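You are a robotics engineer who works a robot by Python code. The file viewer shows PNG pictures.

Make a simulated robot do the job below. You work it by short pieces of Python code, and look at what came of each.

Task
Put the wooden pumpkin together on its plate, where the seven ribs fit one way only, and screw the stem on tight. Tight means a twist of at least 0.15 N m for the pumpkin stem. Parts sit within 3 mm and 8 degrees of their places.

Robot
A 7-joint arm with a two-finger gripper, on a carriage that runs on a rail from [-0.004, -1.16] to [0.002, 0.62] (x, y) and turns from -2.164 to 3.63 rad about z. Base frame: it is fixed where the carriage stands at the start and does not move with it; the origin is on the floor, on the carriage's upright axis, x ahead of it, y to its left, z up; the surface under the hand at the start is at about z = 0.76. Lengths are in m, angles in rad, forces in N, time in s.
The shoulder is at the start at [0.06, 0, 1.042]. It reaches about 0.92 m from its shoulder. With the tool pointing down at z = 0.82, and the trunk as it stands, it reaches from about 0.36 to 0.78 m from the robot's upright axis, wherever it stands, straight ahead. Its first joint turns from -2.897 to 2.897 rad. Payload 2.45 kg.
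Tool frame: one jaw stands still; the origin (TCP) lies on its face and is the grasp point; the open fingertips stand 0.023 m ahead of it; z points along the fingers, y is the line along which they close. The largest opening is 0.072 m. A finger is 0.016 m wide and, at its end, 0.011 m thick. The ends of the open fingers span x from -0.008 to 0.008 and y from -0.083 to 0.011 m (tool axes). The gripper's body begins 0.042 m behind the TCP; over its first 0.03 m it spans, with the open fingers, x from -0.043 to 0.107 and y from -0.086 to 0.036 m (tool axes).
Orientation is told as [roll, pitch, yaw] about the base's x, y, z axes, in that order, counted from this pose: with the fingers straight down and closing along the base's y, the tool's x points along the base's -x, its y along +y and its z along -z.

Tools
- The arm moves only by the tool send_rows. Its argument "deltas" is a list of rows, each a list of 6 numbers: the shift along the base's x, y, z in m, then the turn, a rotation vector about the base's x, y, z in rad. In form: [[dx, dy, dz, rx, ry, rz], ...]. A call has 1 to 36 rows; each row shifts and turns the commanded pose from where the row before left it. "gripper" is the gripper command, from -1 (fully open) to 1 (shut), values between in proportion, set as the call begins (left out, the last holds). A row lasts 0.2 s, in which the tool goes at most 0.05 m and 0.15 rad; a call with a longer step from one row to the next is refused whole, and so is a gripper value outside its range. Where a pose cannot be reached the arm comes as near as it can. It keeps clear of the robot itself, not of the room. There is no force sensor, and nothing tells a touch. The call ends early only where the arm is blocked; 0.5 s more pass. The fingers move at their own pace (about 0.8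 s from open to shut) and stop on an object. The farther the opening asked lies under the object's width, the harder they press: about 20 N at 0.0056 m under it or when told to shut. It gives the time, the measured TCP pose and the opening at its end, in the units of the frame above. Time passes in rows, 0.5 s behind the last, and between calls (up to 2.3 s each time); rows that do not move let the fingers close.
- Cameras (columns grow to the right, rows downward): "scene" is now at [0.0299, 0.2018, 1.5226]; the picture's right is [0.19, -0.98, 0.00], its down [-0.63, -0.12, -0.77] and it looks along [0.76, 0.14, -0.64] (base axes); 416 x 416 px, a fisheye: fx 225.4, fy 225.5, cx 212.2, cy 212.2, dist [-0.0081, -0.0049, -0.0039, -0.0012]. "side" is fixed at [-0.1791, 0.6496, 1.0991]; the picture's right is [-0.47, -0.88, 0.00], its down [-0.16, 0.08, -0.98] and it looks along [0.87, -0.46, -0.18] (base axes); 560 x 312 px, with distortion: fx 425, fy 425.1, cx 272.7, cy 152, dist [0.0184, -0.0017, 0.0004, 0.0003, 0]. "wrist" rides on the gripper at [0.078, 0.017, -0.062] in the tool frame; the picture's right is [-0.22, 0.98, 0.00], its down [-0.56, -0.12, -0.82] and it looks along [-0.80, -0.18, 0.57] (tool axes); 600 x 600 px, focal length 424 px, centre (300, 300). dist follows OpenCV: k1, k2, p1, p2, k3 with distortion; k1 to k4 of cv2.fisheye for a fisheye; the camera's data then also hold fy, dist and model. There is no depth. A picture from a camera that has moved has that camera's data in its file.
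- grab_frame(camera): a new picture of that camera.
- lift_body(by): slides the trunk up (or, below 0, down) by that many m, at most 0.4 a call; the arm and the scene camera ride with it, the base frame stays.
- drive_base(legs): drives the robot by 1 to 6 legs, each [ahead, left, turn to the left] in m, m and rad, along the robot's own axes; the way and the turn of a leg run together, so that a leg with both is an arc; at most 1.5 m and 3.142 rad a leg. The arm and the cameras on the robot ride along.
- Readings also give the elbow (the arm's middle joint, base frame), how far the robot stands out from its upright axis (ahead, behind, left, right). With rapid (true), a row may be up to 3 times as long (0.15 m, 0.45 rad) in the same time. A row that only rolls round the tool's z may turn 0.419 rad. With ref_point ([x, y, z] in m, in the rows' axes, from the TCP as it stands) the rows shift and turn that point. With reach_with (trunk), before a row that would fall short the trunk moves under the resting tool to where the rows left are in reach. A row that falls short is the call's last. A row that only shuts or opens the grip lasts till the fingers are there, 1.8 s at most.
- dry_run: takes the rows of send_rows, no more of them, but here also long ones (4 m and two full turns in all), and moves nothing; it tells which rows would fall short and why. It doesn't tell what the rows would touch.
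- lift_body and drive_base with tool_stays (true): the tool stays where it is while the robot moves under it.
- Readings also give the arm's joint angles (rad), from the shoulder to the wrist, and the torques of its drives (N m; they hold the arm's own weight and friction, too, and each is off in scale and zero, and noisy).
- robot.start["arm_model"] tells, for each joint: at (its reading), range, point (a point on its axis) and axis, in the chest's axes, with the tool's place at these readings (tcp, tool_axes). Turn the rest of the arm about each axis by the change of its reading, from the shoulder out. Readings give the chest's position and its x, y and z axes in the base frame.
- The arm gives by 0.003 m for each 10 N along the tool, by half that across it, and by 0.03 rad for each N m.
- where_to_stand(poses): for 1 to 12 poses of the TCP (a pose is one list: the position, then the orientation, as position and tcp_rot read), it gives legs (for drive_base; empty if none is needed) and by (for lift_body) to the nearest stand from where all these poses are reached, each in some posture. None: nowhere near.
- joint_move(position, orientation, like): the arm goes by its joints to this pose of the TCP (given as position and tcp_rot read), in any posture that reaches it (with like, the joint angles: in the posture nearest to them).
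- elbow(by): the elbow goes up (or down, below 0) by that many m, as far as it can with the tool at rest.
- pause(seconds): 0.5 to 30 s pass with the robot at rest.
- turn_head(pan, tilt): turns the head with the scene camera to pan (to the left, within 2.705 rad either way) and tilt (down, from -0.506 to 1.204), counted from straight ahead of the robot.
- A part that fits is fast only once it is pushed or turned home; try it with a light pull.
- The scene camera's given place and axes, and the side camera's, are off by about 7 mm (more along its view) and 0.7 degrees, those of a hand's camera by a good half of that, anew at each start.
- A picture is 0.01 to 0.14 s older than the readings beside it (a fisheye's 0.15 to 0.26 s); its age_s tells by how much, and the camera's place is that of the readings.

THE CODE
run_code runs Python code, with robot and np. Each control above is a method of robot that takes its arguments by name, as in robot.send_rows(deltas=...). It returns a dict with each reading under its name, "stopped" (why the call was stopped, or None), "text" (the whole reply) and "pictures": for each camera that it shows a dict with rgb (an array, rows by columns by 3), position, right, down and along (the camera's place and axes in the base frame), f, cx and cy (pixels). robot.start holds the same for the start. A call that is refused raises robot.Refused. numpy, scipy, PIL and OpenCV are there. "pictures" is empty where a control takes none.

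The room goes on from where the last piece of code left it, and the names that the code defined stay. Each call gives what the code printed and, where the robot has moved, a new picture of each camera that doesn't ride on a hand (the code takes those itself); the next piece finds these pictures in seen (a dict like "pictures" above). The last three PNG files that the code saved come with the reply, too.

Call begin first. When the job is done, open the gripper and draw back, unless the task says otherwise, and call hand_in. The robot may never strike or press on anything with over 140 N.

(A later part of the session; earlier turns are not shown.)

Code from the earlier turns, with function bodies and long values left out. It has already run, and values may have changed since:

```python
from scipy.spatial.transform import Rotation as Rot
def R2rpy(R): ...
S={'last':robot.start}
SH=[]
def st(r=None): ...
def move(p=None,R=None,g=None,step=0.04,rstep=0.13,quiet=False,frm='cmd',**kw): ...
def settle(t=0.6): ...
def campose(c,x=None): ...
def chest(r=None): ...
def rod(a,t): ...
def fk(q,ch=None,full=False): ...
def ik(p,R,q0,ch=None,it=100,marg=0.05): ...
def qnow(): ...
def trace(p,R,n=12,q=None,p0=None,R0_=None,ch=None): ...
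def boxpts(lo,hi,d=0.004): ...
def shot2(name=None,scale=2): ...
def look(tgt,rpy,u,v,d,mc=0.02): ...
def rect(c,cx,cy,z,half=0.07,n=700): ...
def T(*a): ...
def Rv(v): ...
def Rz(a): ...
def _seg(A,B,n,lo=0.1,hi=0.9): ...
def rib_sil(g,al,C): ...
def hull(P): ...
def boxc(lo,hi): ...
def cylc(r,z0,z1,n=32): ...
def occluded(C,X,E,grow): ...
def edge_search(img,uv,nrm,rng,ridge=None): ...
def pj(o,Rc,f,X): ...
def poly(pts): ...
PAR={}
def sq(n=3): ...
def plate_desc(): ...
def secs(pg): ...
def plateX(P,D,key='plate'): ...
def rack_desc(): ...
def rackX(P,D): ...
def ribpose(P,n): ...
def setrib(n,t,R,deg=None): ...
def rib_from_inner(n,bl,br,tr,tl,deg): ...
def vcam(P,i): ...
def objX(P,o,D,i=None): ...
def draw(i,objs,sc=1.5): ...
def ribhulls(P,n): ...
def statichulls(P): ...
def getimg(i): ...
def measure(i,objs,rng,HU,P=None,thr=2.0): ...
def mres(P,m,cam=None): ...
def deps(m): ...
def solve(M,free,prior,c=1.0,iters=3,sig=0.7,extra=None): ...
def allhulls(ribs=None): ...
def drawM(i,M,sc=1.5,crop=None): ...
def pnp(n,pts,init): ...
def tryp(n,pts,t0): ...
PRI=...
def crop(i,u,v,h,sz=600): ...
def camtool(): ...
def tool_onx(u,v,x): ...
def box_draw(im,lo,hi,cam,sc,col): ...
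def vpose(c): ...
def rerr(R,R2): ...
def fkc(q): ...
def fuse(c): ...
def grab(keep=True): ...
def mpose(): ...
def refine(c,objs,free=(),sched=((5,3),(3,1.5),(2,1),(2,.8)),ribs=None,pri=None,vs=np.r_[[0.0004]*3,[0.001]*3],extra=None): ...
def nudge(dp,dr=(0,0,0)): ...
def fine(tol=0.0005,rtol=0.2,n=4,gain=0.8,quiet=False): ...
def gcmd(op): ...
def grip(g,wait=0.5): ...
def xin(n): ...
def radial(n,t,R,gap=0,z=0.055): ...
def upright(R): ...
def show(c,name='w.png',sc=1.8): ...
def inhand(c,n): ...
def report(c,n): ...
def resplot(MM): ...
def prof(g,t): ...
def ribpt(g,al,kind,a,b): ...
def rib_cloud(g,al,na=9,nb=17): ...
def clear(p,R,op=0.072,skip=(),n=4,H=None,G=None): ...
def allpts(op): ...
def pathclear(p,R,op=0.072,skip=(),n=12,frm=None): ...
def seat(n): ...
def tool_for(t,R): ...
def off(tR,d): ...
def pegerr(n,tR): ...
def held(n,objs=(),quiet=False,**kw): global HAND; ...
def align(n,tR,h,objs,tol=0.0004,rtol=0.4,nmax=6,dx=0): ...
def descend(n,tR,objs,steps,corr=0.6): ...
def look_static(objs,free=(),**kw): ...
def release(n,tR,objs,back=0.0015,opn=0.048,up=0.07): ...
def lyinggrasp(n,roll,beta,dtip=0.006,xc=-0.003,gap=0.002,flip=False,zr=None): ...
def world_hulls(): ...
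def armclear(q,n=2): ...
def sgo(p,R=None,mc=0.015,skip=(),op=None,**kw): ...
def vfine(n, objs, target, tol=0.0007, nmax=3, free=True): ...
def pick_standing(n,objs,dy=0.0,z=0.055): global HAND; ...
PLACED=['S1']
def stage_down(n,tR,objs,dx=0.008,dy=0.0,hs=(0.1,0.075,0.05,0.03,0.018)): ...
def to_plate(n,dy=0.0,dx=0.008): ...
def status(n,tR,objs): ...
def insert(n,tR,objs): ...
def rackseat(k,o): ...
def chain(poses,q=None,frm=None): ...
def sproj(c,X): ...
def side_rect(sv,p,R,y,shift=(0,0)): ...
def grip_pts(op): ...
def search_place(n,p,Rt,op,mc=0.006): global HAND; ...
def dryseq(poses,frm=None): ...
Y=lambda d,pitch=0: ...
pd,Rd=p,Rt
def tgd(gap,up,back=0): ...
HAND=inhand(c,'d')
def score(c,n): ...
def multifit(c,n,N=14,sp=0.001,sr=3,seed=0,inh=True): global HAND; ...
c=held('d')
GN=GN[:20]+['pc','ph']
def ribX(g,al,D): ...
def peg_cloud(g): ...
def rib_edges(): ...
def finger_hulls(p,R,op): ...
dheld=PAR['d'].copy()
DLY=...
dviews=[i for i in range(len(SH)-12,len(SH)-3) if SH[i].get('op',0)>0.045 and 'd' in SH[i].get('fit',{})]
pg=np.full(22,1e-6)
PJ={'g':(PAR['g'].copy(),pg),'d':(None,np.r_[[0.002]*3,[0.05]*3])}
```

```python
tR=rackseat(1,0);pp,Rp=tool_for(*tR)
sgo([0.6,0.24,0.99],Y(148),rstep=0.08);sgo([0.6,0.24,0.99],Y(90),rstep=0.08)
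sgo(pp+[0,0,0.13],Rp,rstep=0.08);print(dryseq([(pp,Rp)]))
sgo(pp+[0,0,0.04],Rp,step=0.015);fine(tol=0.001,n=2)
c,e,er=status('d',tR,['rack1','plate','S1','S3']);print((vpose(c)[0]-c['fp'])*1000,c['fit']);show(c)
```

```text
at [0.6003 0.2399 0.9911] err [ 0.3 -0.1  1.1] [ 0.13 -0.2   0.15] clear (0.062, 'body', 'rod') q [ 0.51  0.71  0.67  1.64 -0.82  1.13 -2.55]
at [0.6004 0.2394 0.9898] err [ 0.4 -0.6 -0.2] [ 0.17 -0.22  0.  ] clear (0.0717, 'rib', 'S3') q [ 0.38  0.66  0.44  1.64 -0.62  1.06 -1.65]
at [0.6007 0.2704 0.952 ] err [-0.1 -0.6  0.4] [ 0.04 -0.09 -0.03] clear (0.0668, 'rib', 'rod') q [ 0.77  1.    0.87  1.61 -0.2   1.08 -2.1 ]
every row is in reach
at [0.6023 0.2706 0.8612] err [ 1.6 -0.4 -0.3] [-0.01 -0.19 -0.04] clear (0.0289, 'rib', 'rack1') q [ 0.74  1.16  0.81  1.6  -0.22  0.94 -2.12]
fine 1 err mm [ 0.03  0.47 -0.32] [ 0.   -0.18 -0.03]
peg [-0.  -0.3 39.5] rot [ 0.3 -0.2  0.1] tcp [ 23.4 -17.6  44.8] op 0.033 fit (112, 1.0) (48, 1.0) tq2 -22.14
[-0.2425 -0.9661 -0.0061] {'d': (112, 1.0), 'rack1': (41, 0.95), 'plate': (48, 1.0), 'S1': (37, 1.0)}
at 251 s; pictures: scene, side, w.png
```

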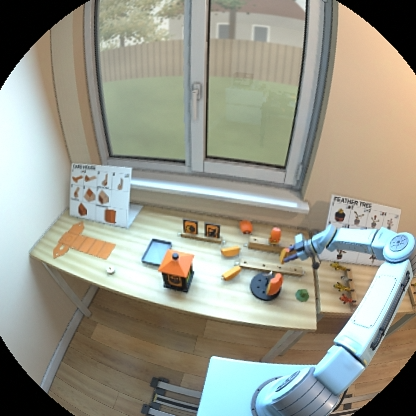

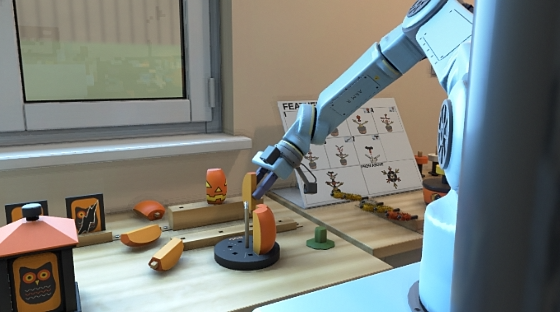

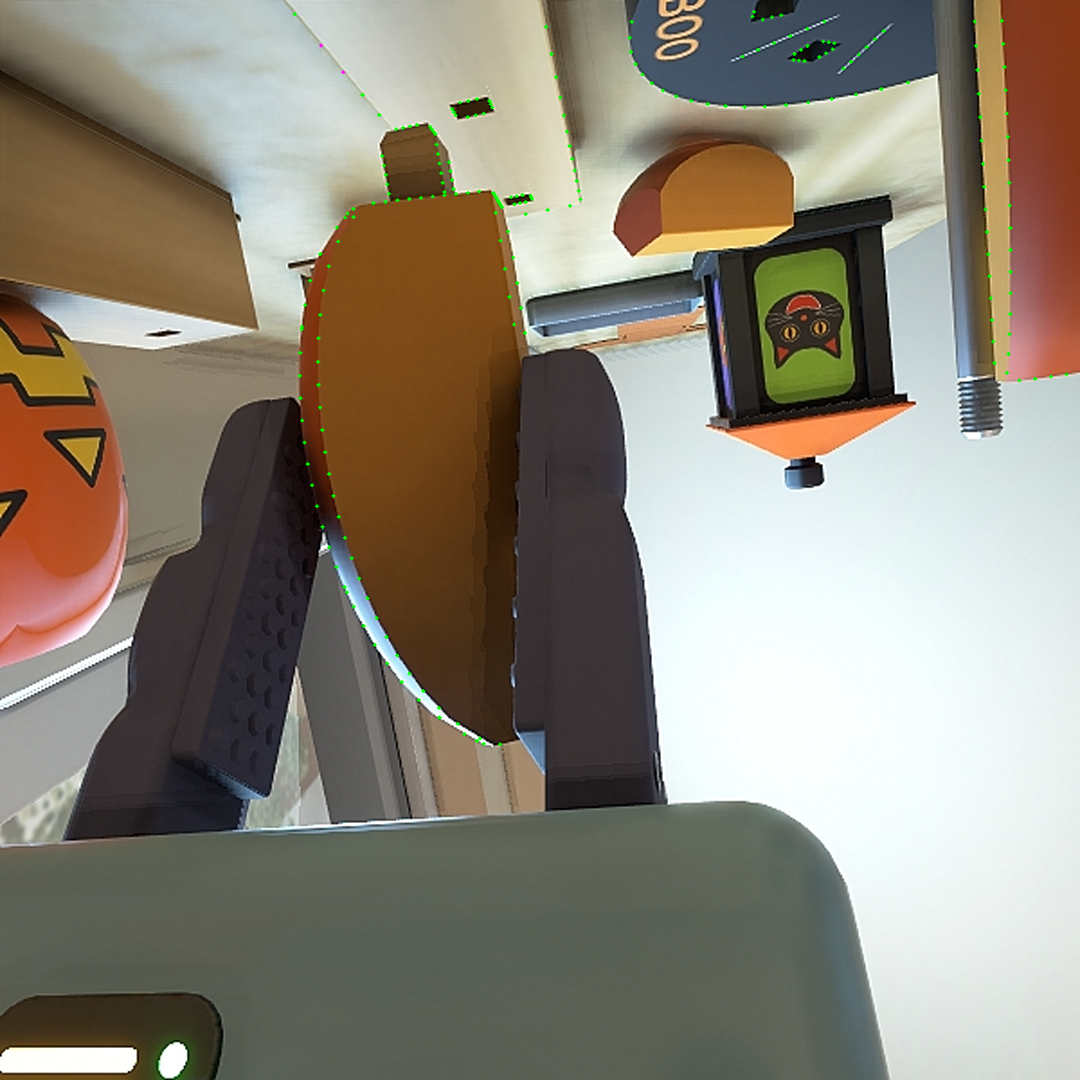

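```python
objs=['rack1','plate','S1','S3']
S['cmd']=vpose(c);move(S['cmd'][0]+[0,0,-0.022],step=0.006,quiet=True);settle()
c=align('d',tR,0.014,objs,tol=0.0005);print((vpose(c)[0]-c['fp'])*1000,c['fit'],clear(*vpose(c),0.033));show(c)
```

```text
peg [-1.1  0.1 19.5] rot [ 0.3 -0.2  0.1] tcp [ 23.4 -17.6  44.8] op 0.033 fit (112, 1.0) (82, 1.0) tq2 -23.49
peg [ 0.5  0.5 14.3] rot [0.2 0.3 0.1] tcp [ 23.4 -17.6  44.8] op 0.033 fit (112, 1.0) (87, 1.0) tq2 -23.68
peg [ 0.9  0.3 14.4] rot [-0.1 -0.3  0.2] tcp [ 23.4 -17.6  44.8] op 0.033 fit (112, 1.0) (87, 1.0) tq2 -23.46
peg [-0.1 -0.4 13.5] rot [-0.5  0.2 -0.5] tcp [ 23.4 -17.6  44.7] op 0.033 fit (112, 1.0) (87, 1.0) tq2 -23.12
peg [ 0.2  0.1 13.6] rot [ 0.1 -0.1  0. ] tcp [ 23.4 -17.6  44.7] op 0.033 fit (112, 0.99) (87, 1.0) tq2 -22.75
[ 0.5282 -0.9629 -0.4538] {'d': (112, 0.99), 'rack1': (33, 0.97), 'plate': (87, 1.0), 'S1': (71, 0.96)} [(0.0025, 'rib', 'rack1'), (0.0205, 'rib', 'table'), (0.0324, 'body', 'plate'), (0.0342, 'fix', 'S1')]
at 257 s; pictures: scene, side, w.png
```

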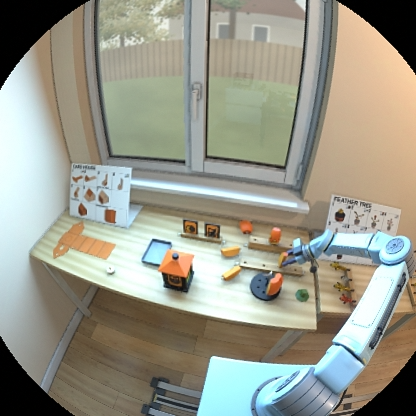

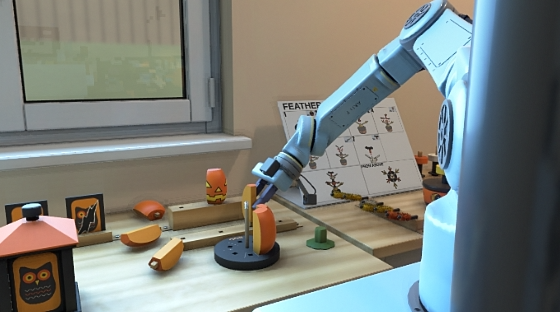

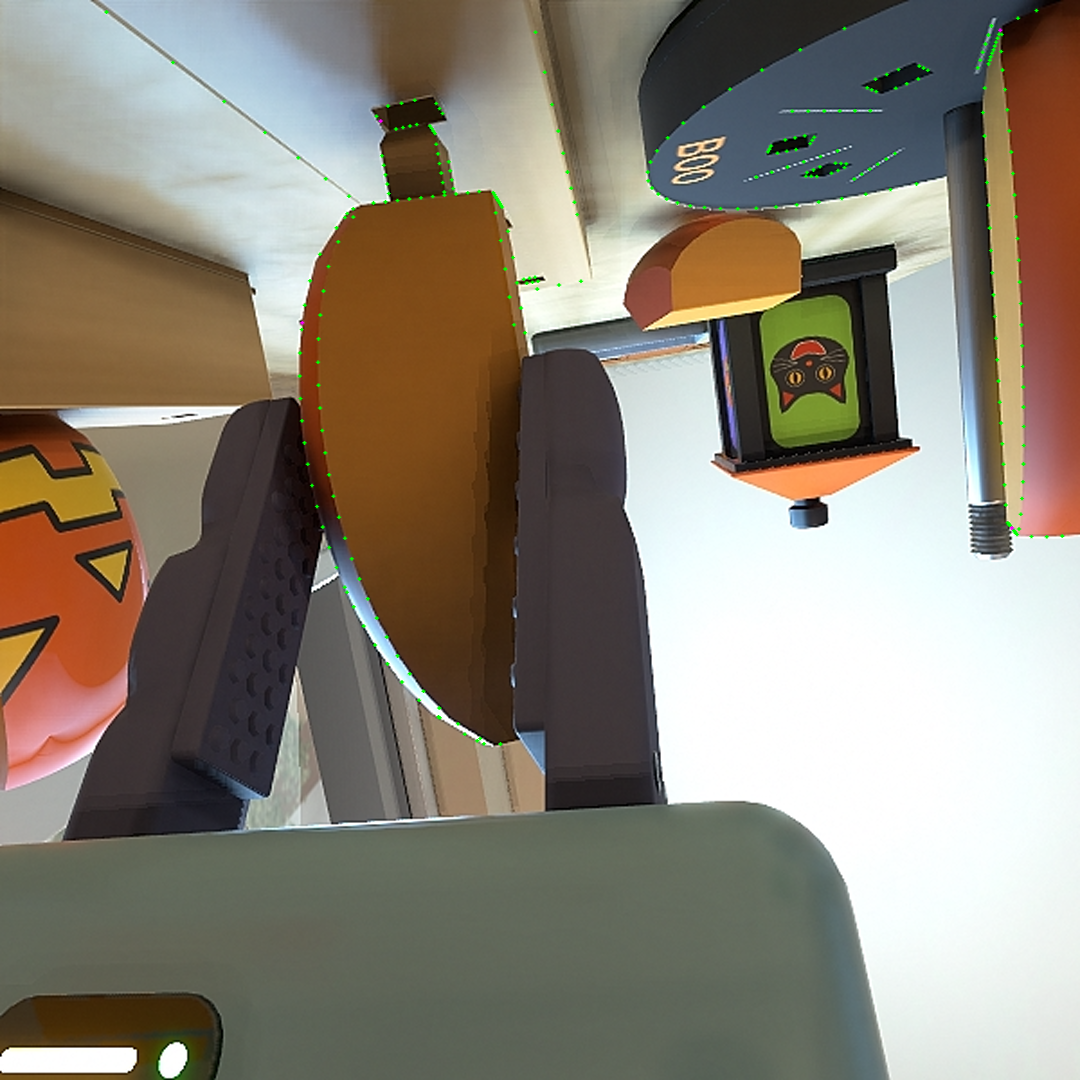

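```python
c=descend('d',tR,objs,[0.0015,0.0015,0.002,0.002,0.003,0.003],corr=0.5);print(S['lag'],clear(*vpose(c),0.033));show(c)
```

```text
peg [ 0.2  0.  12.5] rot [ 0.1 -0.2  0.1] tcp [ 23.4 -17.5  44.7] op 0.033 fit (112, 1.0) (88, 1.0) tq2 -23.37
peg [ 0.2 -0.1 11.4] rot [-0.  -0.1  0. ] tcp [ 23.4 -17.6  44.7] op 0.033 fit (112, 0.99) (88, 1.0) tq2 -23.71
peg [-0.4 -0.2  8.7] rot [-0.1 -0.1  0. ] tcp [ 23.4 -17.6  44.7] op 0.033 fit (104, 1.0) (89, 0.99) tq2 -23.75
peg [-0.4 -0.   7.2] rot [-0.  -0.1  0.1] tcp [ 23.4 -17.6  44.7] op 0.033 fit (101, 0.98) (90, 1.0) tq2 -22.81
peg [-0.1 -1.2  4.3] rot [-0.1 -0.2  0. ] tcp [ 23.4 -17.5  44.6] op 0.033 fit (95, 0.99) (90, 1.0) tq2 -23.6
peg [-0.1 -0.6  0.4] rot [-0.1 -0.3  0. ] tcp [ 23.4 -17.5  44.7] op 0.033 fit (88, 0.95) (88, 1.0) tq2 -23.36
-0.00019449848856168723 [(0.0, 'rib', 'rack1'), (0.0073, 'rib', 'table'), (0.0231, 'fix', 'rack1'), (0.0231, 'mov', 'rack1')]
at 263 s; pictures: scene, side, w.png
```

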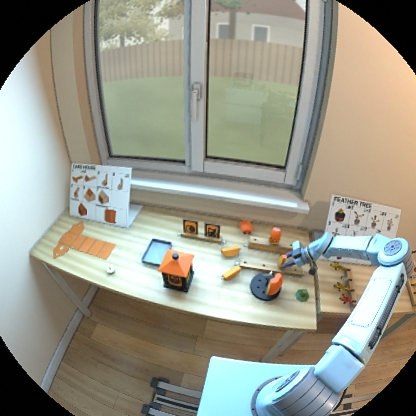

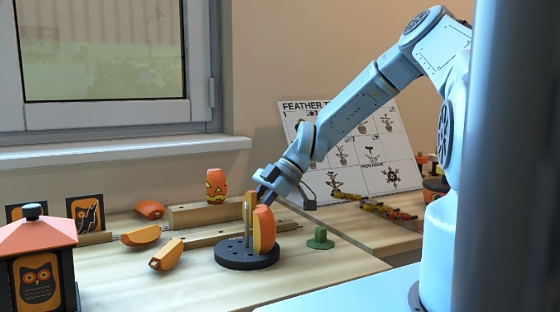

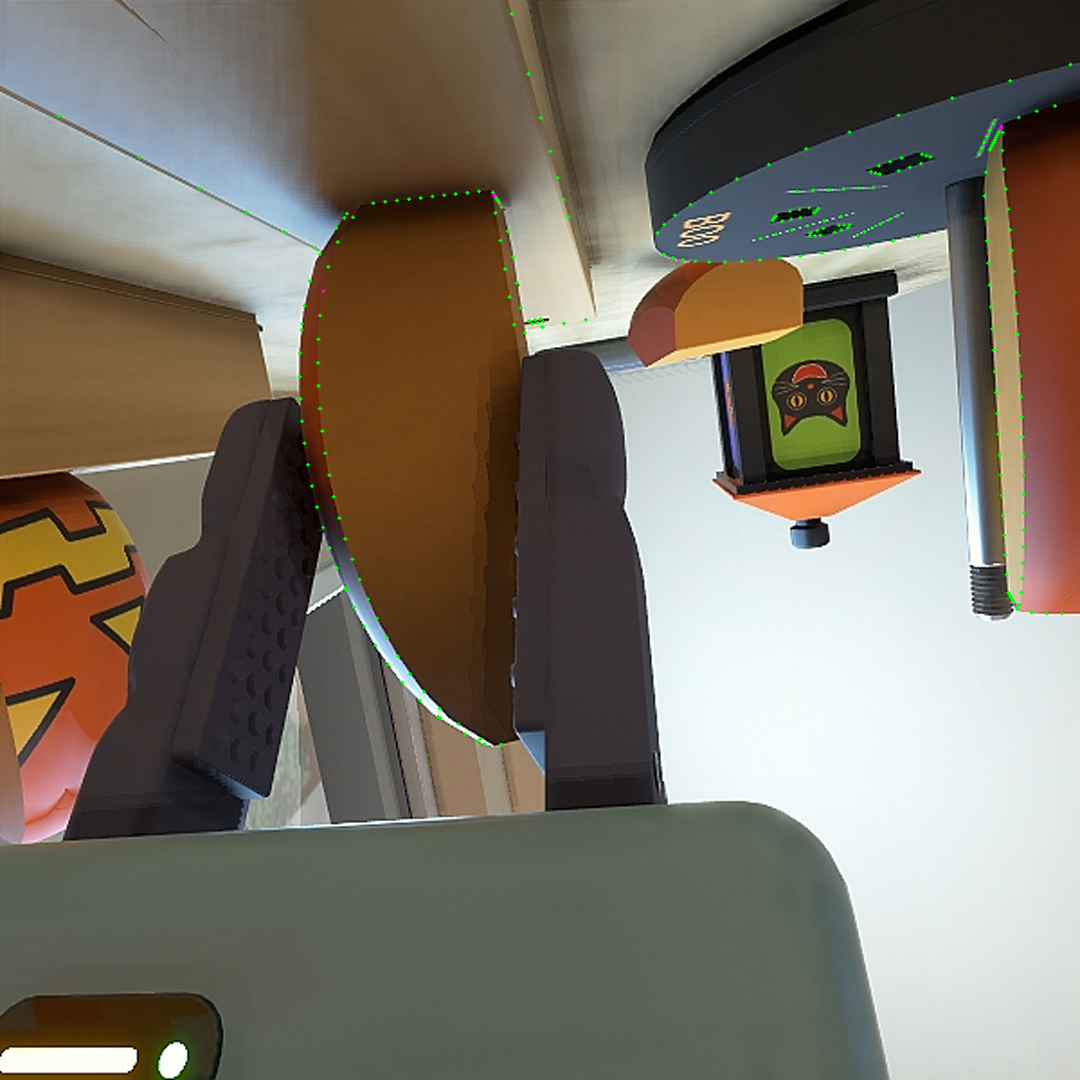

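```python
def release_slant(n,tR,objs,opn=0.05):
    grip(gcmd(opn));S['held']=None;setrib(n,*tR)
    p,R=S['cmd'];move(p+R[:,1]*0.004,quiet=True);settle()
    p=S['cmd'][0];sgo(p-R[:,2]*0.06,mc=0.0015,step=0.008)
    c=look_static([n]+objs,[n]);e,er=pegerr(n,tR);print('stands: peg err',np.round(e*1000,1),np.round(np.degrees(er),1),c['fit'])
    sgo(S['cmd'][0]+[0,0,0.1],mc=0.01,step=0.025);return c
c=release_slant('d',tR,objs)
setrib('d',*tR);p,Rg=radial('d',*tR,0.004);sgo(p+[0,0,0.13],Rg,rstep=0.1)
c=pick_standing('d',['rack1','plate','S1','S3','S2'],dy=-0.002);show(c)
```

```text
opening 0.0505
at [0.597  0.2311 0.866 ] err [-1.5  3.1  1.6] [0.05 0.09 0.1 ] clear (0.0038, 'fix', 'd') q [ 0.8   1.15  0.81  1.57 -0.26  1.03 -2.18]
stands: peg err [-0.2  0.6  0.2] [ 1.2 -0.2  0.3] {'d': (112, 0.97), 'rack1': (26, 1.0), 'plate': (72, 0.99), 'S1': (81, 0.95), 'S3': (4, 1.0)}
at [0.5995 0.2291 0.9665] err [0.9 1.1 2.1] [0.08 0.08 0.08] clear (0.03, 'fix', 'd') q [ 0.83  0.99  0.88  1.56 -0.25  1.19 -2.16]
at [0.5958 0.2904 0.9634] err [-0.   1.7  1.5] [0.21 0.21 0.12] clear (0.0674, 'fix', 'rod') q [ 0.27  0.69  0.43  1.69 -0.62  0.99 -1.52]
at [0.5967 0.2855 0.8946] err [ 0.9 -1.2  0.6] [0.19 0.26 0.01] clear (0.0159, 'fix', 'd') q [ 0.25  0.8   0.38  1.72 -0.63  0.83 -1.43]
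 tool err (tool axes) [ 1.39 -1.25 -0.54] [ 0.2   0.2  -0.31] {'d': (152, 0.96), 'rack1': (15, 0.93), 'plate': (91, 0.99), 'S1': (88, 0.97), 'S2': (30, 1.0)}
 tool err (tool axes) [-0.13 -0.3  -0.31] [ 0.21  0.19 -0.33] {'d': (155, 0.98), 'rack1': (16, 0.94), 'plate': (90, 1.0), 'S1': (88, 0.98), 'S2': (26, 1.0)}
at [0.5958 0.2886 0.8324] err [ 0.3  2.2 -0.1] [-0.27  0.14  0.18] clear (0.0036, 'fix', 'd') q [ 0.21  0.9   0.33  1.72 -0.66  0.69 -1.34]
 tool err (tool axes) [-1.93  3.87 -0.37] [-0.27  0.12 -0.1 ] {'d': (138, 0.96), 'rack1': (8, 0.75), 'plate': (94, 1.0), 'S1': (52, 1.0)}
 tool err (tool axes) [-0.43  0.77  0.8 ] [-0.19 -0.4  -0.06] {'d': (112, 0.98), 'rack1': (9, 0.67), 'plate': (93, 1.0), 'S1': (43, 1.0)}
 tool err (tool axes) [-0.27  0.57 -0.18] [ 0.19  0.17 -0.06] {'d': (112, 0.99), 'rack1': (7, 0.57), 'plate': (93, 1.0), 'S1': (46, 1.0)}
opening 0.0431
opening 0.0332
d tcp in rib mm [22.83 -1.53 54.92] xin 22.37 rot vs radial [ 0.35 -0.1   0.2 ] peg tip in tool [ -1.61 -10.9   65.88] {'d': (111, 0.95), 'rack1': (9, 0.78), 'plate': (93, 1.0), 'S1': (44, 1.0), 'S2': (11, 1.0)}
d tcp in rib mm [22.84 -1.56 54.94] xin 22.37 rot vs radial [ 0.25 -0.05  0.14] peg tip in tool [ -1.59 -10.77  65.92] {'d': (114, 0.97), 'rack1': (19, 0.79), 'plate': (94, 1.0), 'S1': (61, 1.0), 'S2': (17, 0.88)}
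rib z 0.7985384678453608
at 285 s; pictures: scene, side, w.png
```

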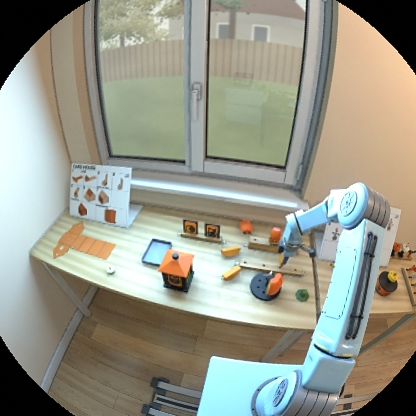

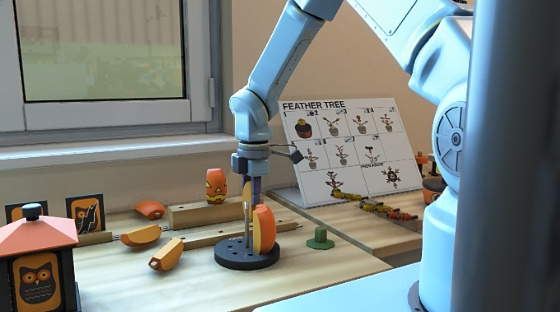

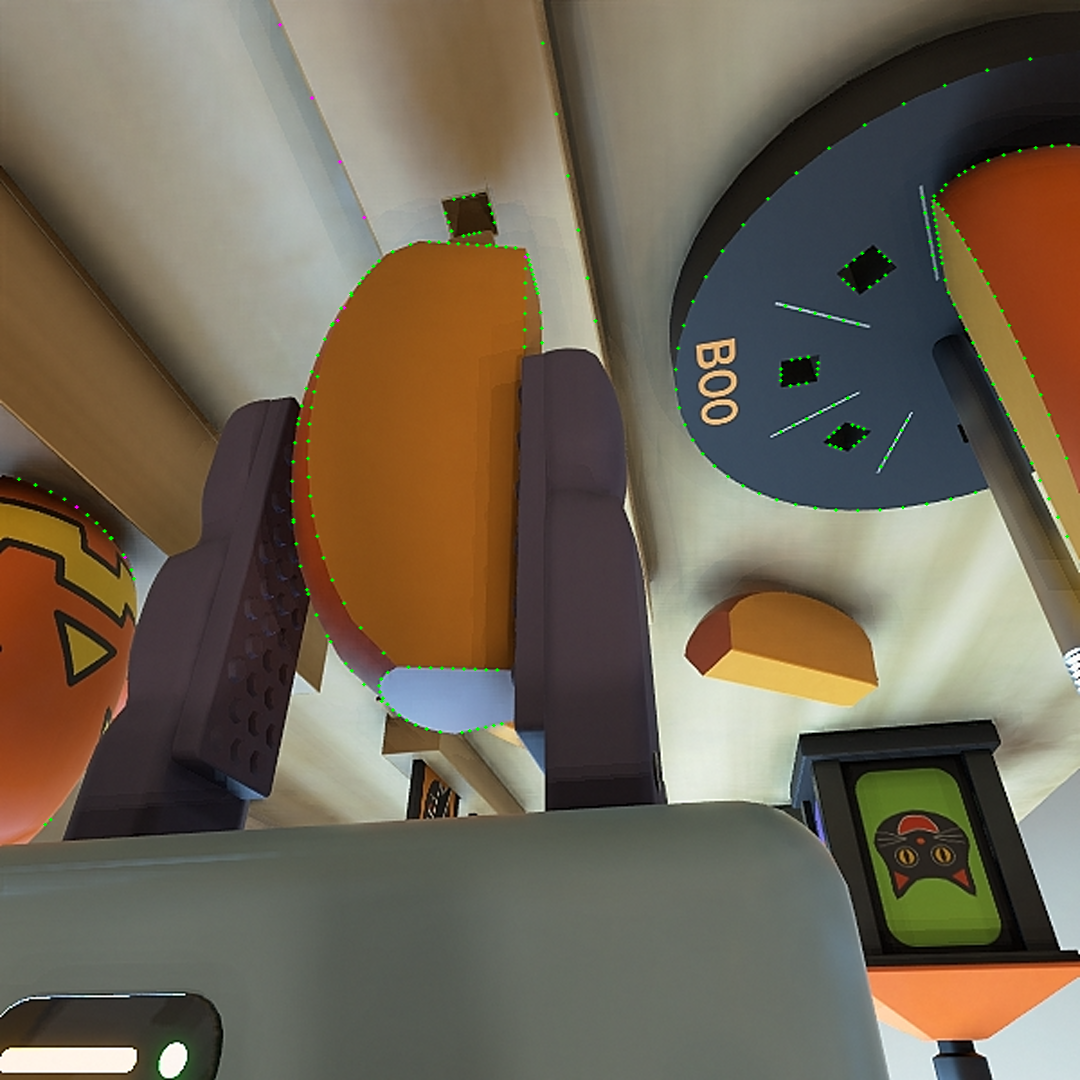

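```python
p=S['cmd'][0].copy();p[2]=0.975;sgo(p,mc=0.004,step=0.02)
sgo([0.54,0.33,0.975],Y(-5),rstep=0.1)
tR,objs,c=to_plate('d',dy=-0.004,dx=0.004)
c=align('d',off(tR,[0,-0.001,0]),0.015,objs,dx=0.0,tol=0.0008,nmax=2)
c=align('d',tR,0.0135,objs,tol=0.0005,nmax=4);show(c);print(clear(*vpose(c),0.033))
```

```text
at [0.6004 0.2864 0.9764] err [ 1.3 -0.1  1.4] [-0.02 -0.07  0.  ] clear (0.0199, 'rib', 'rack1') q [ 0.28  0.68  0.43  1.66 -0.62  1.03 -1.56]
at [0.5396 0.3307 0.9754] err [-0.4  0.7  0.4] [-0.05  0.07  0.4 ] clear (0.0412, 'rib', 'rod') q [-0.08  0.53  0.03  1.88 -0.24  0.85 -0.01]
at [0.5396 0.3307 0.9754] err [-0.4  0.7  0.4] [-0.05  0.07  0.4 ] clear (0.0412, 'rib', 'rod') q [-0.08  0.53  0.03  1.88 -0.24  0.85 -0.01]
at [0.4867 0.3577 0.9607] err [-1.8  2.7 -0.2] [ 0.21 -0.08  0.08] clear (0.0296, 'rib', 'rod') q [-0.52  0.5  -0.44  2.07  0.17  0.74  1.45]
fine 1 err mm [-0.12  0.19  0.25] [ 0.24 -0.07  0.16]
peg [  4.2  -4.3 131. ] rot [-0.3  0.2  0.1] tcp [22.7 -1.7 55. ] op 0.0332 fit (119, 0.97) (40, 1.0) tq2 -16.01
peg [ 3.8 -2.  99.1] rot [-0.4  0.3  0.1] tcp [22.7 -1.7 55. ] op 0.0332 fit (119, 0.98) (57, 1.0) tq2 -17.03
peg [ 3.8  2.  99.1] rot [-0.4  0.3  0.1] tcp [22.7 -1.7 55. ] op 0.0332 fit (118, 0.97) (57, 1.0) tq2 -17.03
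peg [  3.8  -0.4 100. ] rot [-0.4  0.3  0.1] tcp [22.7 -1.7 55. ] op 0.0332 fit (118, 0.97) (62, 1.0) tq2 -16.71
peg [ 3.5 -3.7 74.6] rot [-0.3  0.3  0.1] tcp [22.7 -1.7 55. ] op 0.0332 fit (119, 0.97) (70, 1.0) tq2 -17.6
peg [ 4.6 -4.5 51.1] rot [-0.3  0.3  0.3] tcp [22.8 -1.6 55. ] op 0.0332 fit (119, 0.96) (86, 1.0) tq2 -18.74
peg [ 3.  -4.2 29. ] rot [-0.4  0.3  0.2] tcp [22.7 -1.7 55. ] op 0.0332 fit (119, 0.96) (95, 1.0) tq2 -18.64
peg [ 5.1 -4.1 17.5] rot [-0.3  0.3  0.3] tcp [22.8 -1.6 54.9] op 0.0332 fit (119, 0.96) (96, 1.0) tq2 -19.17
peg [ 5.1 -3.1 17.5] rot [-0.3  0.3  0.3] tcp [22.8 -1.6 55. ] op 0.0332 fit (119, 0.96) (96, 1.0) tq2 -19.17
peg [ 2.2 -0.7 15.3] rot [-0.2 -0.1  0.2] tcp [22.7 -1.7 55. ] op 0.0332 fit (119, 0.97) (92, 1.0) tq2 -19.05
peg [ 0.2 -1.4 15.3] rot [ 0.3  0.  -0.2] tcp [22.8 -1.6 55. ] op 0.0332 fit (119, 0.97) (94, 1.0) tq2 -18.93
peg [ 0.2 -2.4 15.3] rot [ 0.3  0.  -0.2] tcp [22.8 -1.6 55. ] op 0.0332 fit (119, 0.97) (94, 1.0) tq2 -18.93
peg [-0.9  0.3 14.6] rot [ 0.3  0.  -0.3] tcp [22.7 -1.7 55. ] op 0.0332 fit (119, 0.96) (89, 1.0) tq2 -18.29
peg [ 0.3  0.2 14.1] rot [-0.2 -0.2  0.2] tcp [22.8 -1.6 55. ] op 0.0332 fit (119, 0.96) (91, 1.0) tq2 -19.11
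[(0.0006, 'fix', 'S3'), (0.0006, 'rib', 'S3'), (0.003, 'rib', 'plate'), (0.0041, 'fix', 'rod')]
at 312 s; pictures: scene, side, w.png
```

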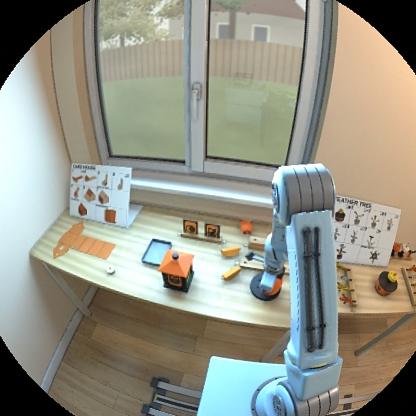

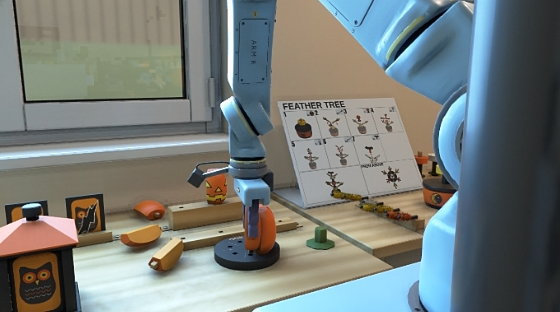

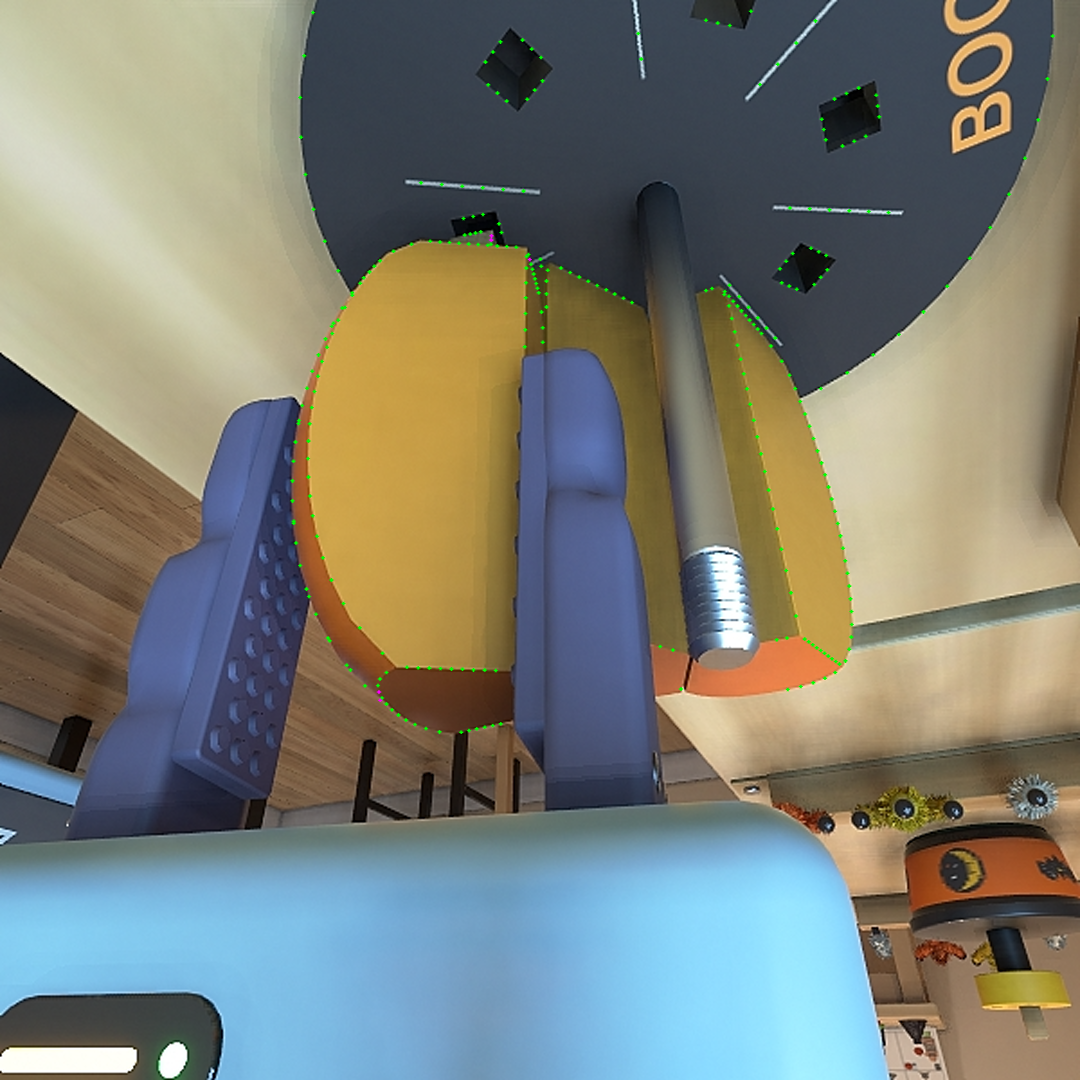

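```python
def release(n,tR,objs,back=0.0015,side=0.0,opn=0.048,up=0.07):
    grip(gcmd(opn));S['held']=None
    c=look_static([n]+objs,[n]);p,R=vpose(c)
    gap=xin(n)-(tR[1].T@(p-tR[0]))[0]
    nudge(-tR[1][:,0]*(back-gap)+tR[1][:,1]*side)
    c=look_static([n]+objs,[n]);p,R=vpose(c);e,er=pegerr(n,tR)
    print('gap',round(1000*(xin(n)-(tR[1].T@(p-tR[0]))[0]),2),'peg err',np.round(e*1000,2),np.round(np.degrees(er),2),clear(p,R,opn,n=3))
    S['cmd']=(p,R)
    move(p+[0,0,0.05],step=0.005,quiet=True);settle()
    c=look_static([n]+objs,[n]);e,er=pegerr(n,tR);print('after: peg err',np.round(e*1000,2),np.round(np.degrees(er),2),c['fit'])
    move(p+[0,0,up+0.02],step=0.02,quiet=True);settle()
    return c
ok,c=insert('d',tR,objs)
if ok: c=release('d',tR,objs,back=0.0015,side=-0.0025);PLACED.append('d');setrib('d',*tR)
show(c)
```

```text
peg [ 0.4  0.2 12.3] rot [-0.1 -0.1  0.2] tcp [22.7 -1.6 55. ] op 0.0332 fit (119, 0.94) (92, 1.0) tq2 -19.13
peg [ 0.1  0.6 10.3] rot [-0.3 -0.1  0.2] tcp [22.7 -1.7 55. ] op 0.0332 fit (113, 0.95) (90, 1.0) tq2 -18.17
peg [0.2 0.1 7.8] rot [-0.3 -0.1  0.2] tcp [22.7 -1.7 55. ] op 0.0332 fit (115, 0.95) (90, 1.0) tq2 -18.89
peg [ 0. -0.  4.] rot [-0.3 -0.1  0.2] tcp [22.8 -1.6 55. ] op 0.0332 fit (112, 0.95) (91, 1.0) tq2 -18.59
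peg [-0. -0.  2.] rot [-0.2 -0.1  0.2] tcp [22.8 -1.6 54.9] op 0.0332 fit (111, 0.92) (91, 1.0) tq2 -19.32
peg [0.1 0.  0.1] rot [-0.1 -0.1  0. ] tcp [22.7 -1.7 54.9] op 0.0332 fit (106, 0.94) (92, 1.0) tq2 -17.84
opening 0.0486
gap 1.68 peg err [0.32 0.06 0.13] [ 0.09 -0.02  0.17] [(0.0018, 'fix', 'rod'), (0.0019, 'fix', 'd'), (0.0029, 'fix', 'S3')]
after: peg err [ 0.29 -0.02  0.36] [ 0.09 -0.02  0.24] {'d': (145, 0.97), 'plate': (65, 1.0), 'rack1': (15, 1.0), 'S1': (86, 1.0), 'S3': (26, 1.0)}
at 324 s; pictures: scene, side, w.png
```

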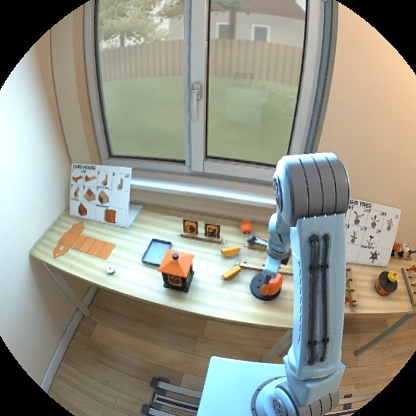

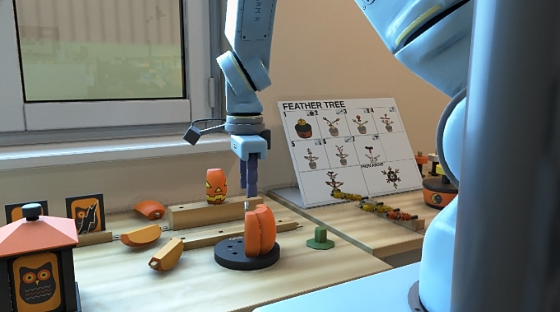

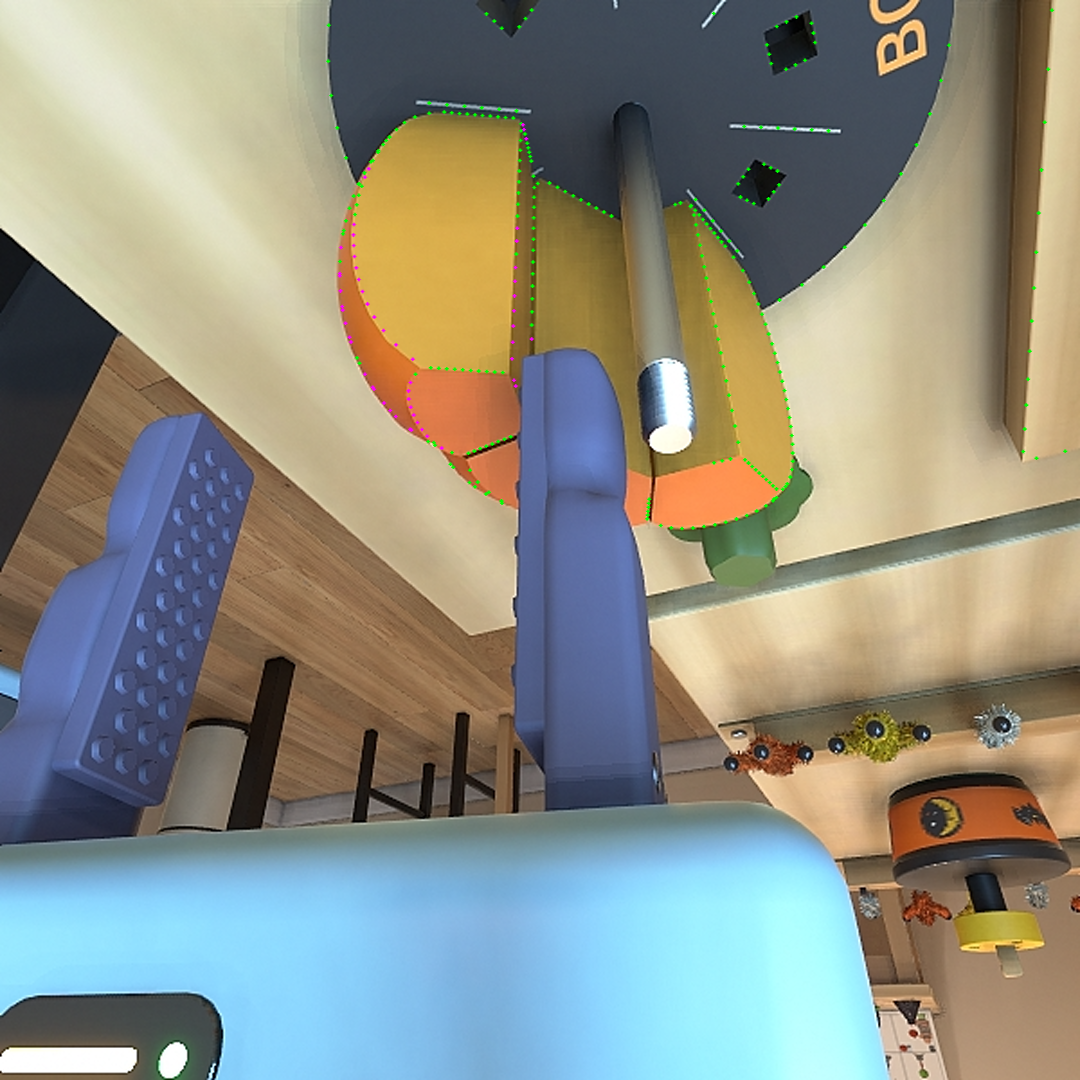

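```python
for roll,beta,dt,xc in[(9.6,45,0.006,-0.004),(9.6,45,0.005,-0.0045),(7,45,0.006,-0.004),(9.6,50,0.005,-0.004),(5,45,0.006,-0.004)]:
    p,Rt,c1,c2,r1,r2=lyinggrasp('a',np.radians(roll),np.radians(beta),dtip=dt,xc=xc,zr=0.035)
    print(roll,beta,dt,xc,'c2',np.round(c2*1000,1),np.round(r2*1000,1),clear(p,Rt,0.05,skip=('a',),n=6))
pa,Ra=lyinggrasp('a',np.radians(9.6),np.radians(45),dtip=0.005,xc=-0.004,zr=0.035)[:2];print(pa,np.degrees(R2rpy(Ra)))
route=[([0.56,0.42,0.98],Y(-43)),(pa+[0.01,-0.01,0.15],Ra),(pa,Ra),(pa+[0.01,-0.01,0.15],Ra),([0.58,0.36,0.99],Y(-43))]
qs,e=chain(route);print(e,np.round(qs,2),[armclear(q,1) for q in qs]);print(dryseq(route))
for k,o,pp,Rp,cl in search_place('a',pa,Ra,0.05):
    yaw=np.degrees(np.arctan2(-Rp[1,0],-Rp[0,0]))
    q2,e=chain([([0.58,0.36,0.99],Y(yaw)),(pp+[0,0,0.13],Rp),(pp,Rp)],qs[-1],route[-1]);print(k,o,round(yaw),'toolz',np.round(Rp[:,2],2),cl,'ik',round(e,4),np.round(q2[-1],2),armclear(q2[-1],1))
```

```text
9.6 45 0.006 -0.004 c2 [-16.  -36.9  19. ] [ 44.4 -17.3  42. ] [(0.0026, 'fix', 'table'), (0.0129, 'mov', 'table'), (0.0134, 'body', 'rack1'), (0.0143, 'body', 'b'), (0.0221, 'body', 'tab1'), (0.0258, 'body', 'table')]
9.6 45 0.005 -0.0045 c2 [-16.5 -36.9  20. ] [ 44.4 -17.3  42. ] [(0.0037, 'fix', 'table'), (0.0139, 'mov', 'table'), (0.0144, 'body', 'rack1'), (0.0148, 'body', 'b'), (0.0232, 'body', 'tab1'), (0.0268, 'body', 'table')]
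7 45 0.006 -0.004 c2 [-12.6 -37.5  25.6] [ 48.  -18.7  35. ] [(0.0032, 'fix', 'table'), (0.0107, 'mov', 'table'), (0.0137, 'body', 'rack1'), (0.0158, 'body', 'b'), (0.0233, 'body', 'tab1'), (0.0276, 'body', 'table')]
9.6 50 0.005 -0.004 c2 [-15.7 -36.9  21.1] [ 44.4 -17.3  42. ] [(0.0034, 'fix', 'table'), (0.0136, 'mov', 'table'), (0.0178, 'body', 'b'), (0.0205, 'body', 'rack1'), (0.0289, 'body', 'tab1'), (0.0327, 'body', 'table')]
5 45 0.006 -0.004 c2 [-12.2 -37.9  24.5] [ 48.1 -18.8  35.5] [(0.0036, 'fix', 'table'), (0.009, 'mov', 'table'), (0.014, 'body', 'rack1'), (0.017, 'body', 'b'), (0.0242, 'body', 'tab1'), (0.029, 'body', 'table')]
[0.5667 0.5016 0.7865] [-12.7367  40.9593 -52.3762]
2.645866298272961e-06 [[-0.37  0.6  -0.15  1.74 -0.13  0.95  0.67]
 [-0.17  0.97  0.1   1.26 -0.09  1.76  0.36]
 [-0.19  1.22  0.09  1.24  0.04  1.49  0.37]
 [-0.17  0.97  0.1   1.26 -0.09  1.76  0.36]
 [-0.25  0.6  -0.15  1.71 -0.15  0.99  0.55]] [[(0.2331, 'arm', 'rod')], [(0.1362, 'arm', 'S2')], [(0.0442, 'arm', 'a')], [(0.1362, 'arm', 'S2')], [(0.2335, 'arm', 'sheet')]]
every row is in reach
0 1 68 toolz [ 0.27  0.65 -0.71] [(0.0154, 'cam', 'stem'), (0.0231, 'fix', 'rack1')] ik 0.0 [ 0.93  1.2   0.84  1.81 -0.07  0.45 -1.83] [(0.08, 'arm', 'feathers')]
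3 0 -22 toolz [ 0.65 -0.27 -0.71] [(0.0122, 'rib', 'tab1'), (0.0229, 'mov', 'rack1')] ik 0.0 [-1.05  1.17 -0.82  1.86 -0.16 -0.11  1.41] [(0.0663, 'arm', 'roof')]
3 3 -112 toolz [-0.27 -0.65 -0.71] [(0.0074, 'cam', 'cards'), (0.011, 'cam', 'b')] ik 0.0 [-0.65  1.38 -0.64  0.91 -0.5   1.8   1.69] [(0.0267, 'arm', 'cards')]
at 324 s; pictures: scene, side
```

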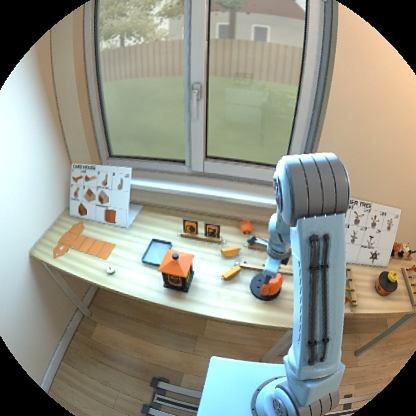

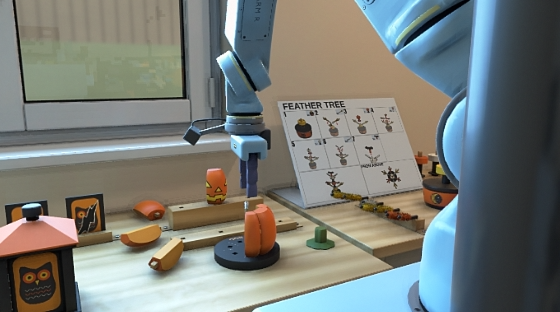

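```python
sgo(S['cmd'][0]+[0,0,0.04],mc=0.01)
sgo(*route[0],rstep=0.1,g=gcmd(0.054));sgo(*route[1],rstep=0.1)
def mk_tg(n,roll,beta,dtip,xc,**kw):
    def tg(gap,up,back=0):
        p,Rt=lyinggrasp(n,np.radians(roll),np.radians(beta),zr=0.035,dtip=dtip,xc=xc,gap=gap,**kw)[:2]
        return p+np.array([0,0,up])-Rt[:,2]*back,Rt
    return tg
tga=mk_tg('a',9.6,45,0.0055,-0.004)
sgo(*tga(0.005,0.035,0.02),mc=0.008,step=0.015);fine(tol=0.001,n=2)
a0=PAR['a'].copy();c=look_static(['a','rack1','plate','b'],['a']);print(c['fit'],(PAR['a']-a0)[:3]*1000,rerr(Rv(PAR['a'][3:]),Rv(a0[3:])),(vpose(c)[0]-c['fp'])*1000);show(c)
```

```text
at [0.4932 0.3514 0.9591] err [-0.8 -0.1 -1. ] [0.04 0.   0.04] clear (0.0322, 'fix', 'rod') q [-0.49  0.52 -0.43  2.05  0.15  0.76  1.44]
at [0.5605 0.4181 0.9786] err [ 0.5 -1.9 -1.4] [ 0.19 -0.23  0.01] clear (0.0672, 'fix', 'rod') q [-0.36  0.6  -0.14  1.74 -0.13  0.94  0.68]
at [0.5766 0.4893 0.9373] err [-0.1 -2.4  0.8] [ 0.08 -0.32 -0.11] clear (0.0494, 'body', 'rod') q [-0.16  0.97  0.1   1.27 -0.09  1.75  0.37]
at [0.5815 0.4984 0.8372] err [1.7 1.9 1.9] [ 0.1  -0.23 -0.08] clear (0.0285, 'fix', 'a') q [-0.18  1.15  0.09  1.21 -0.02  1.61  0.38]
fine 1 err mm [-0.57 -0.59 -0.67] [ 0.19 -0.16 -0.12]
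{'a': (104, 0.94), 'rack1': (6, 1.0), 'plate': (57, 1.0), 'b': (103, 0.94)} [-0.4992 -0.7743 -0.1063] [ 1.04 -0.71  0.37] [ 0.3103 -0.5198 -0.067 ]
at 335 s; pictures: scene, side, w.png
```

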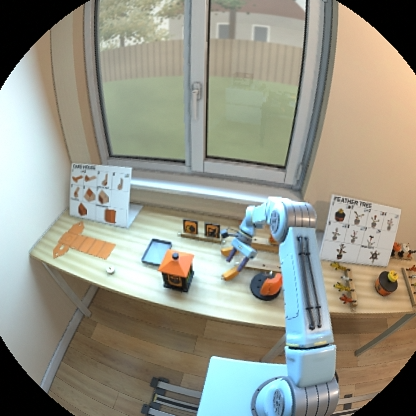

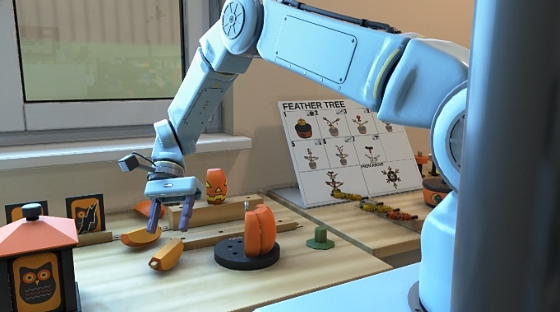

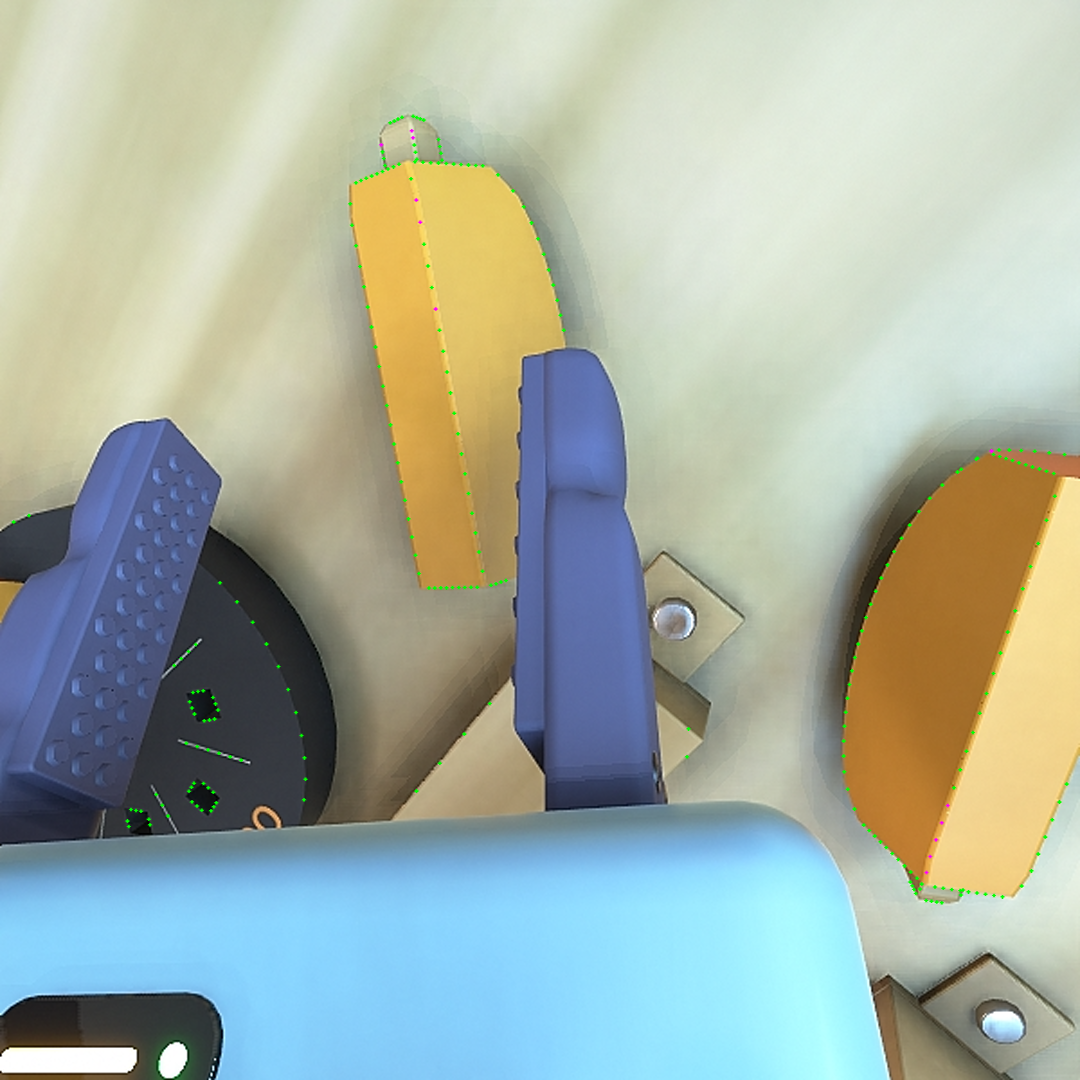

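```python
PAR['a']=a0.copy();objs=['rack1','plate','b']
sgo(*tga(0.005,0.006),mc=0.002,step=0.006)
c=vfine('a',objs,lambda:tga(0.002,0.003),tol=0.001,nmax=1,free=False)
c=vfine('a',objs,lambda:tga(0.0007,0.0),tol=0.0008,nmax=3,free=False)
print(clear(*vpose(c),0.054,n=5));show(c);st();report(c,'a')
```

```text
at [0.5674 0.5029 0.7908] err [-1.1 -1.  -0.8] [ 0.1  -0.27 -0.1 ] clear (0.0036, 'fix', 'a') q [-0.19  1.21  0.09  1.24  0.04  1.49  0.38]
 tool err (tool axes) [ 1.21  1.02 -1.03] [ 0.11 -0.23 -0.08] {'a': (110, 0.96), 'b': (35, 0.91)}
 tool err (tool axes) [0.79 0.48 0.13] [ 0.04  0.25 -0.06] {'a': (109, 0.99), 'plate': (3, 1.0), 'b': (33, 0.97)}
 tool err (tool axes) [ 2.76  1.28 -2.07] [ 0.03  0.26 -0.06] {'a': (109, 1.0), 'plate': (3, 1.0), 'b': (33, 0.97)}
 tool err (tool axes) [-0.56  0.27 -1.37] [ 0.07  0.26 -0.08] {'a': (108, 1.0), 'b': (29, 0.97)}
 tool err (tool axes) [0.07 0.19 0.27] [ 0.09 -0.18  0.46] {'a': (108, 0.99), 'b': (31, 0.97)}
[(0.001, 'fix', 'a'), (0.0031, 'fix', 'table'), (0.0102, 'body', 'a'), (0.0137, 'body', 'rack1'), (0.0137, 'mov', 'table')]
t 340.4 p [0.5652, 0.5002, 0.786] rpy [-0.216, 0.713, -0.903] open 0.0542 q [-0.192, 1.215, 0.094, 1.248, 0.031, 1.487, 0.374] tq [-0.04, -25.7, 0.42, -5.36, 0.32, 0.66, -0.01]
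a tcp in rib mm [34.66 25.29 44.3 ] xin 21.75 rot vs radial [ -43.94   29.18 -104.96] peg tip in tool [ 33.6  -23.56  44.92] {'a': (108, 0.99), 'b': (31, 0.97)}
at 340 s; pictures: scene, side, w.png
```

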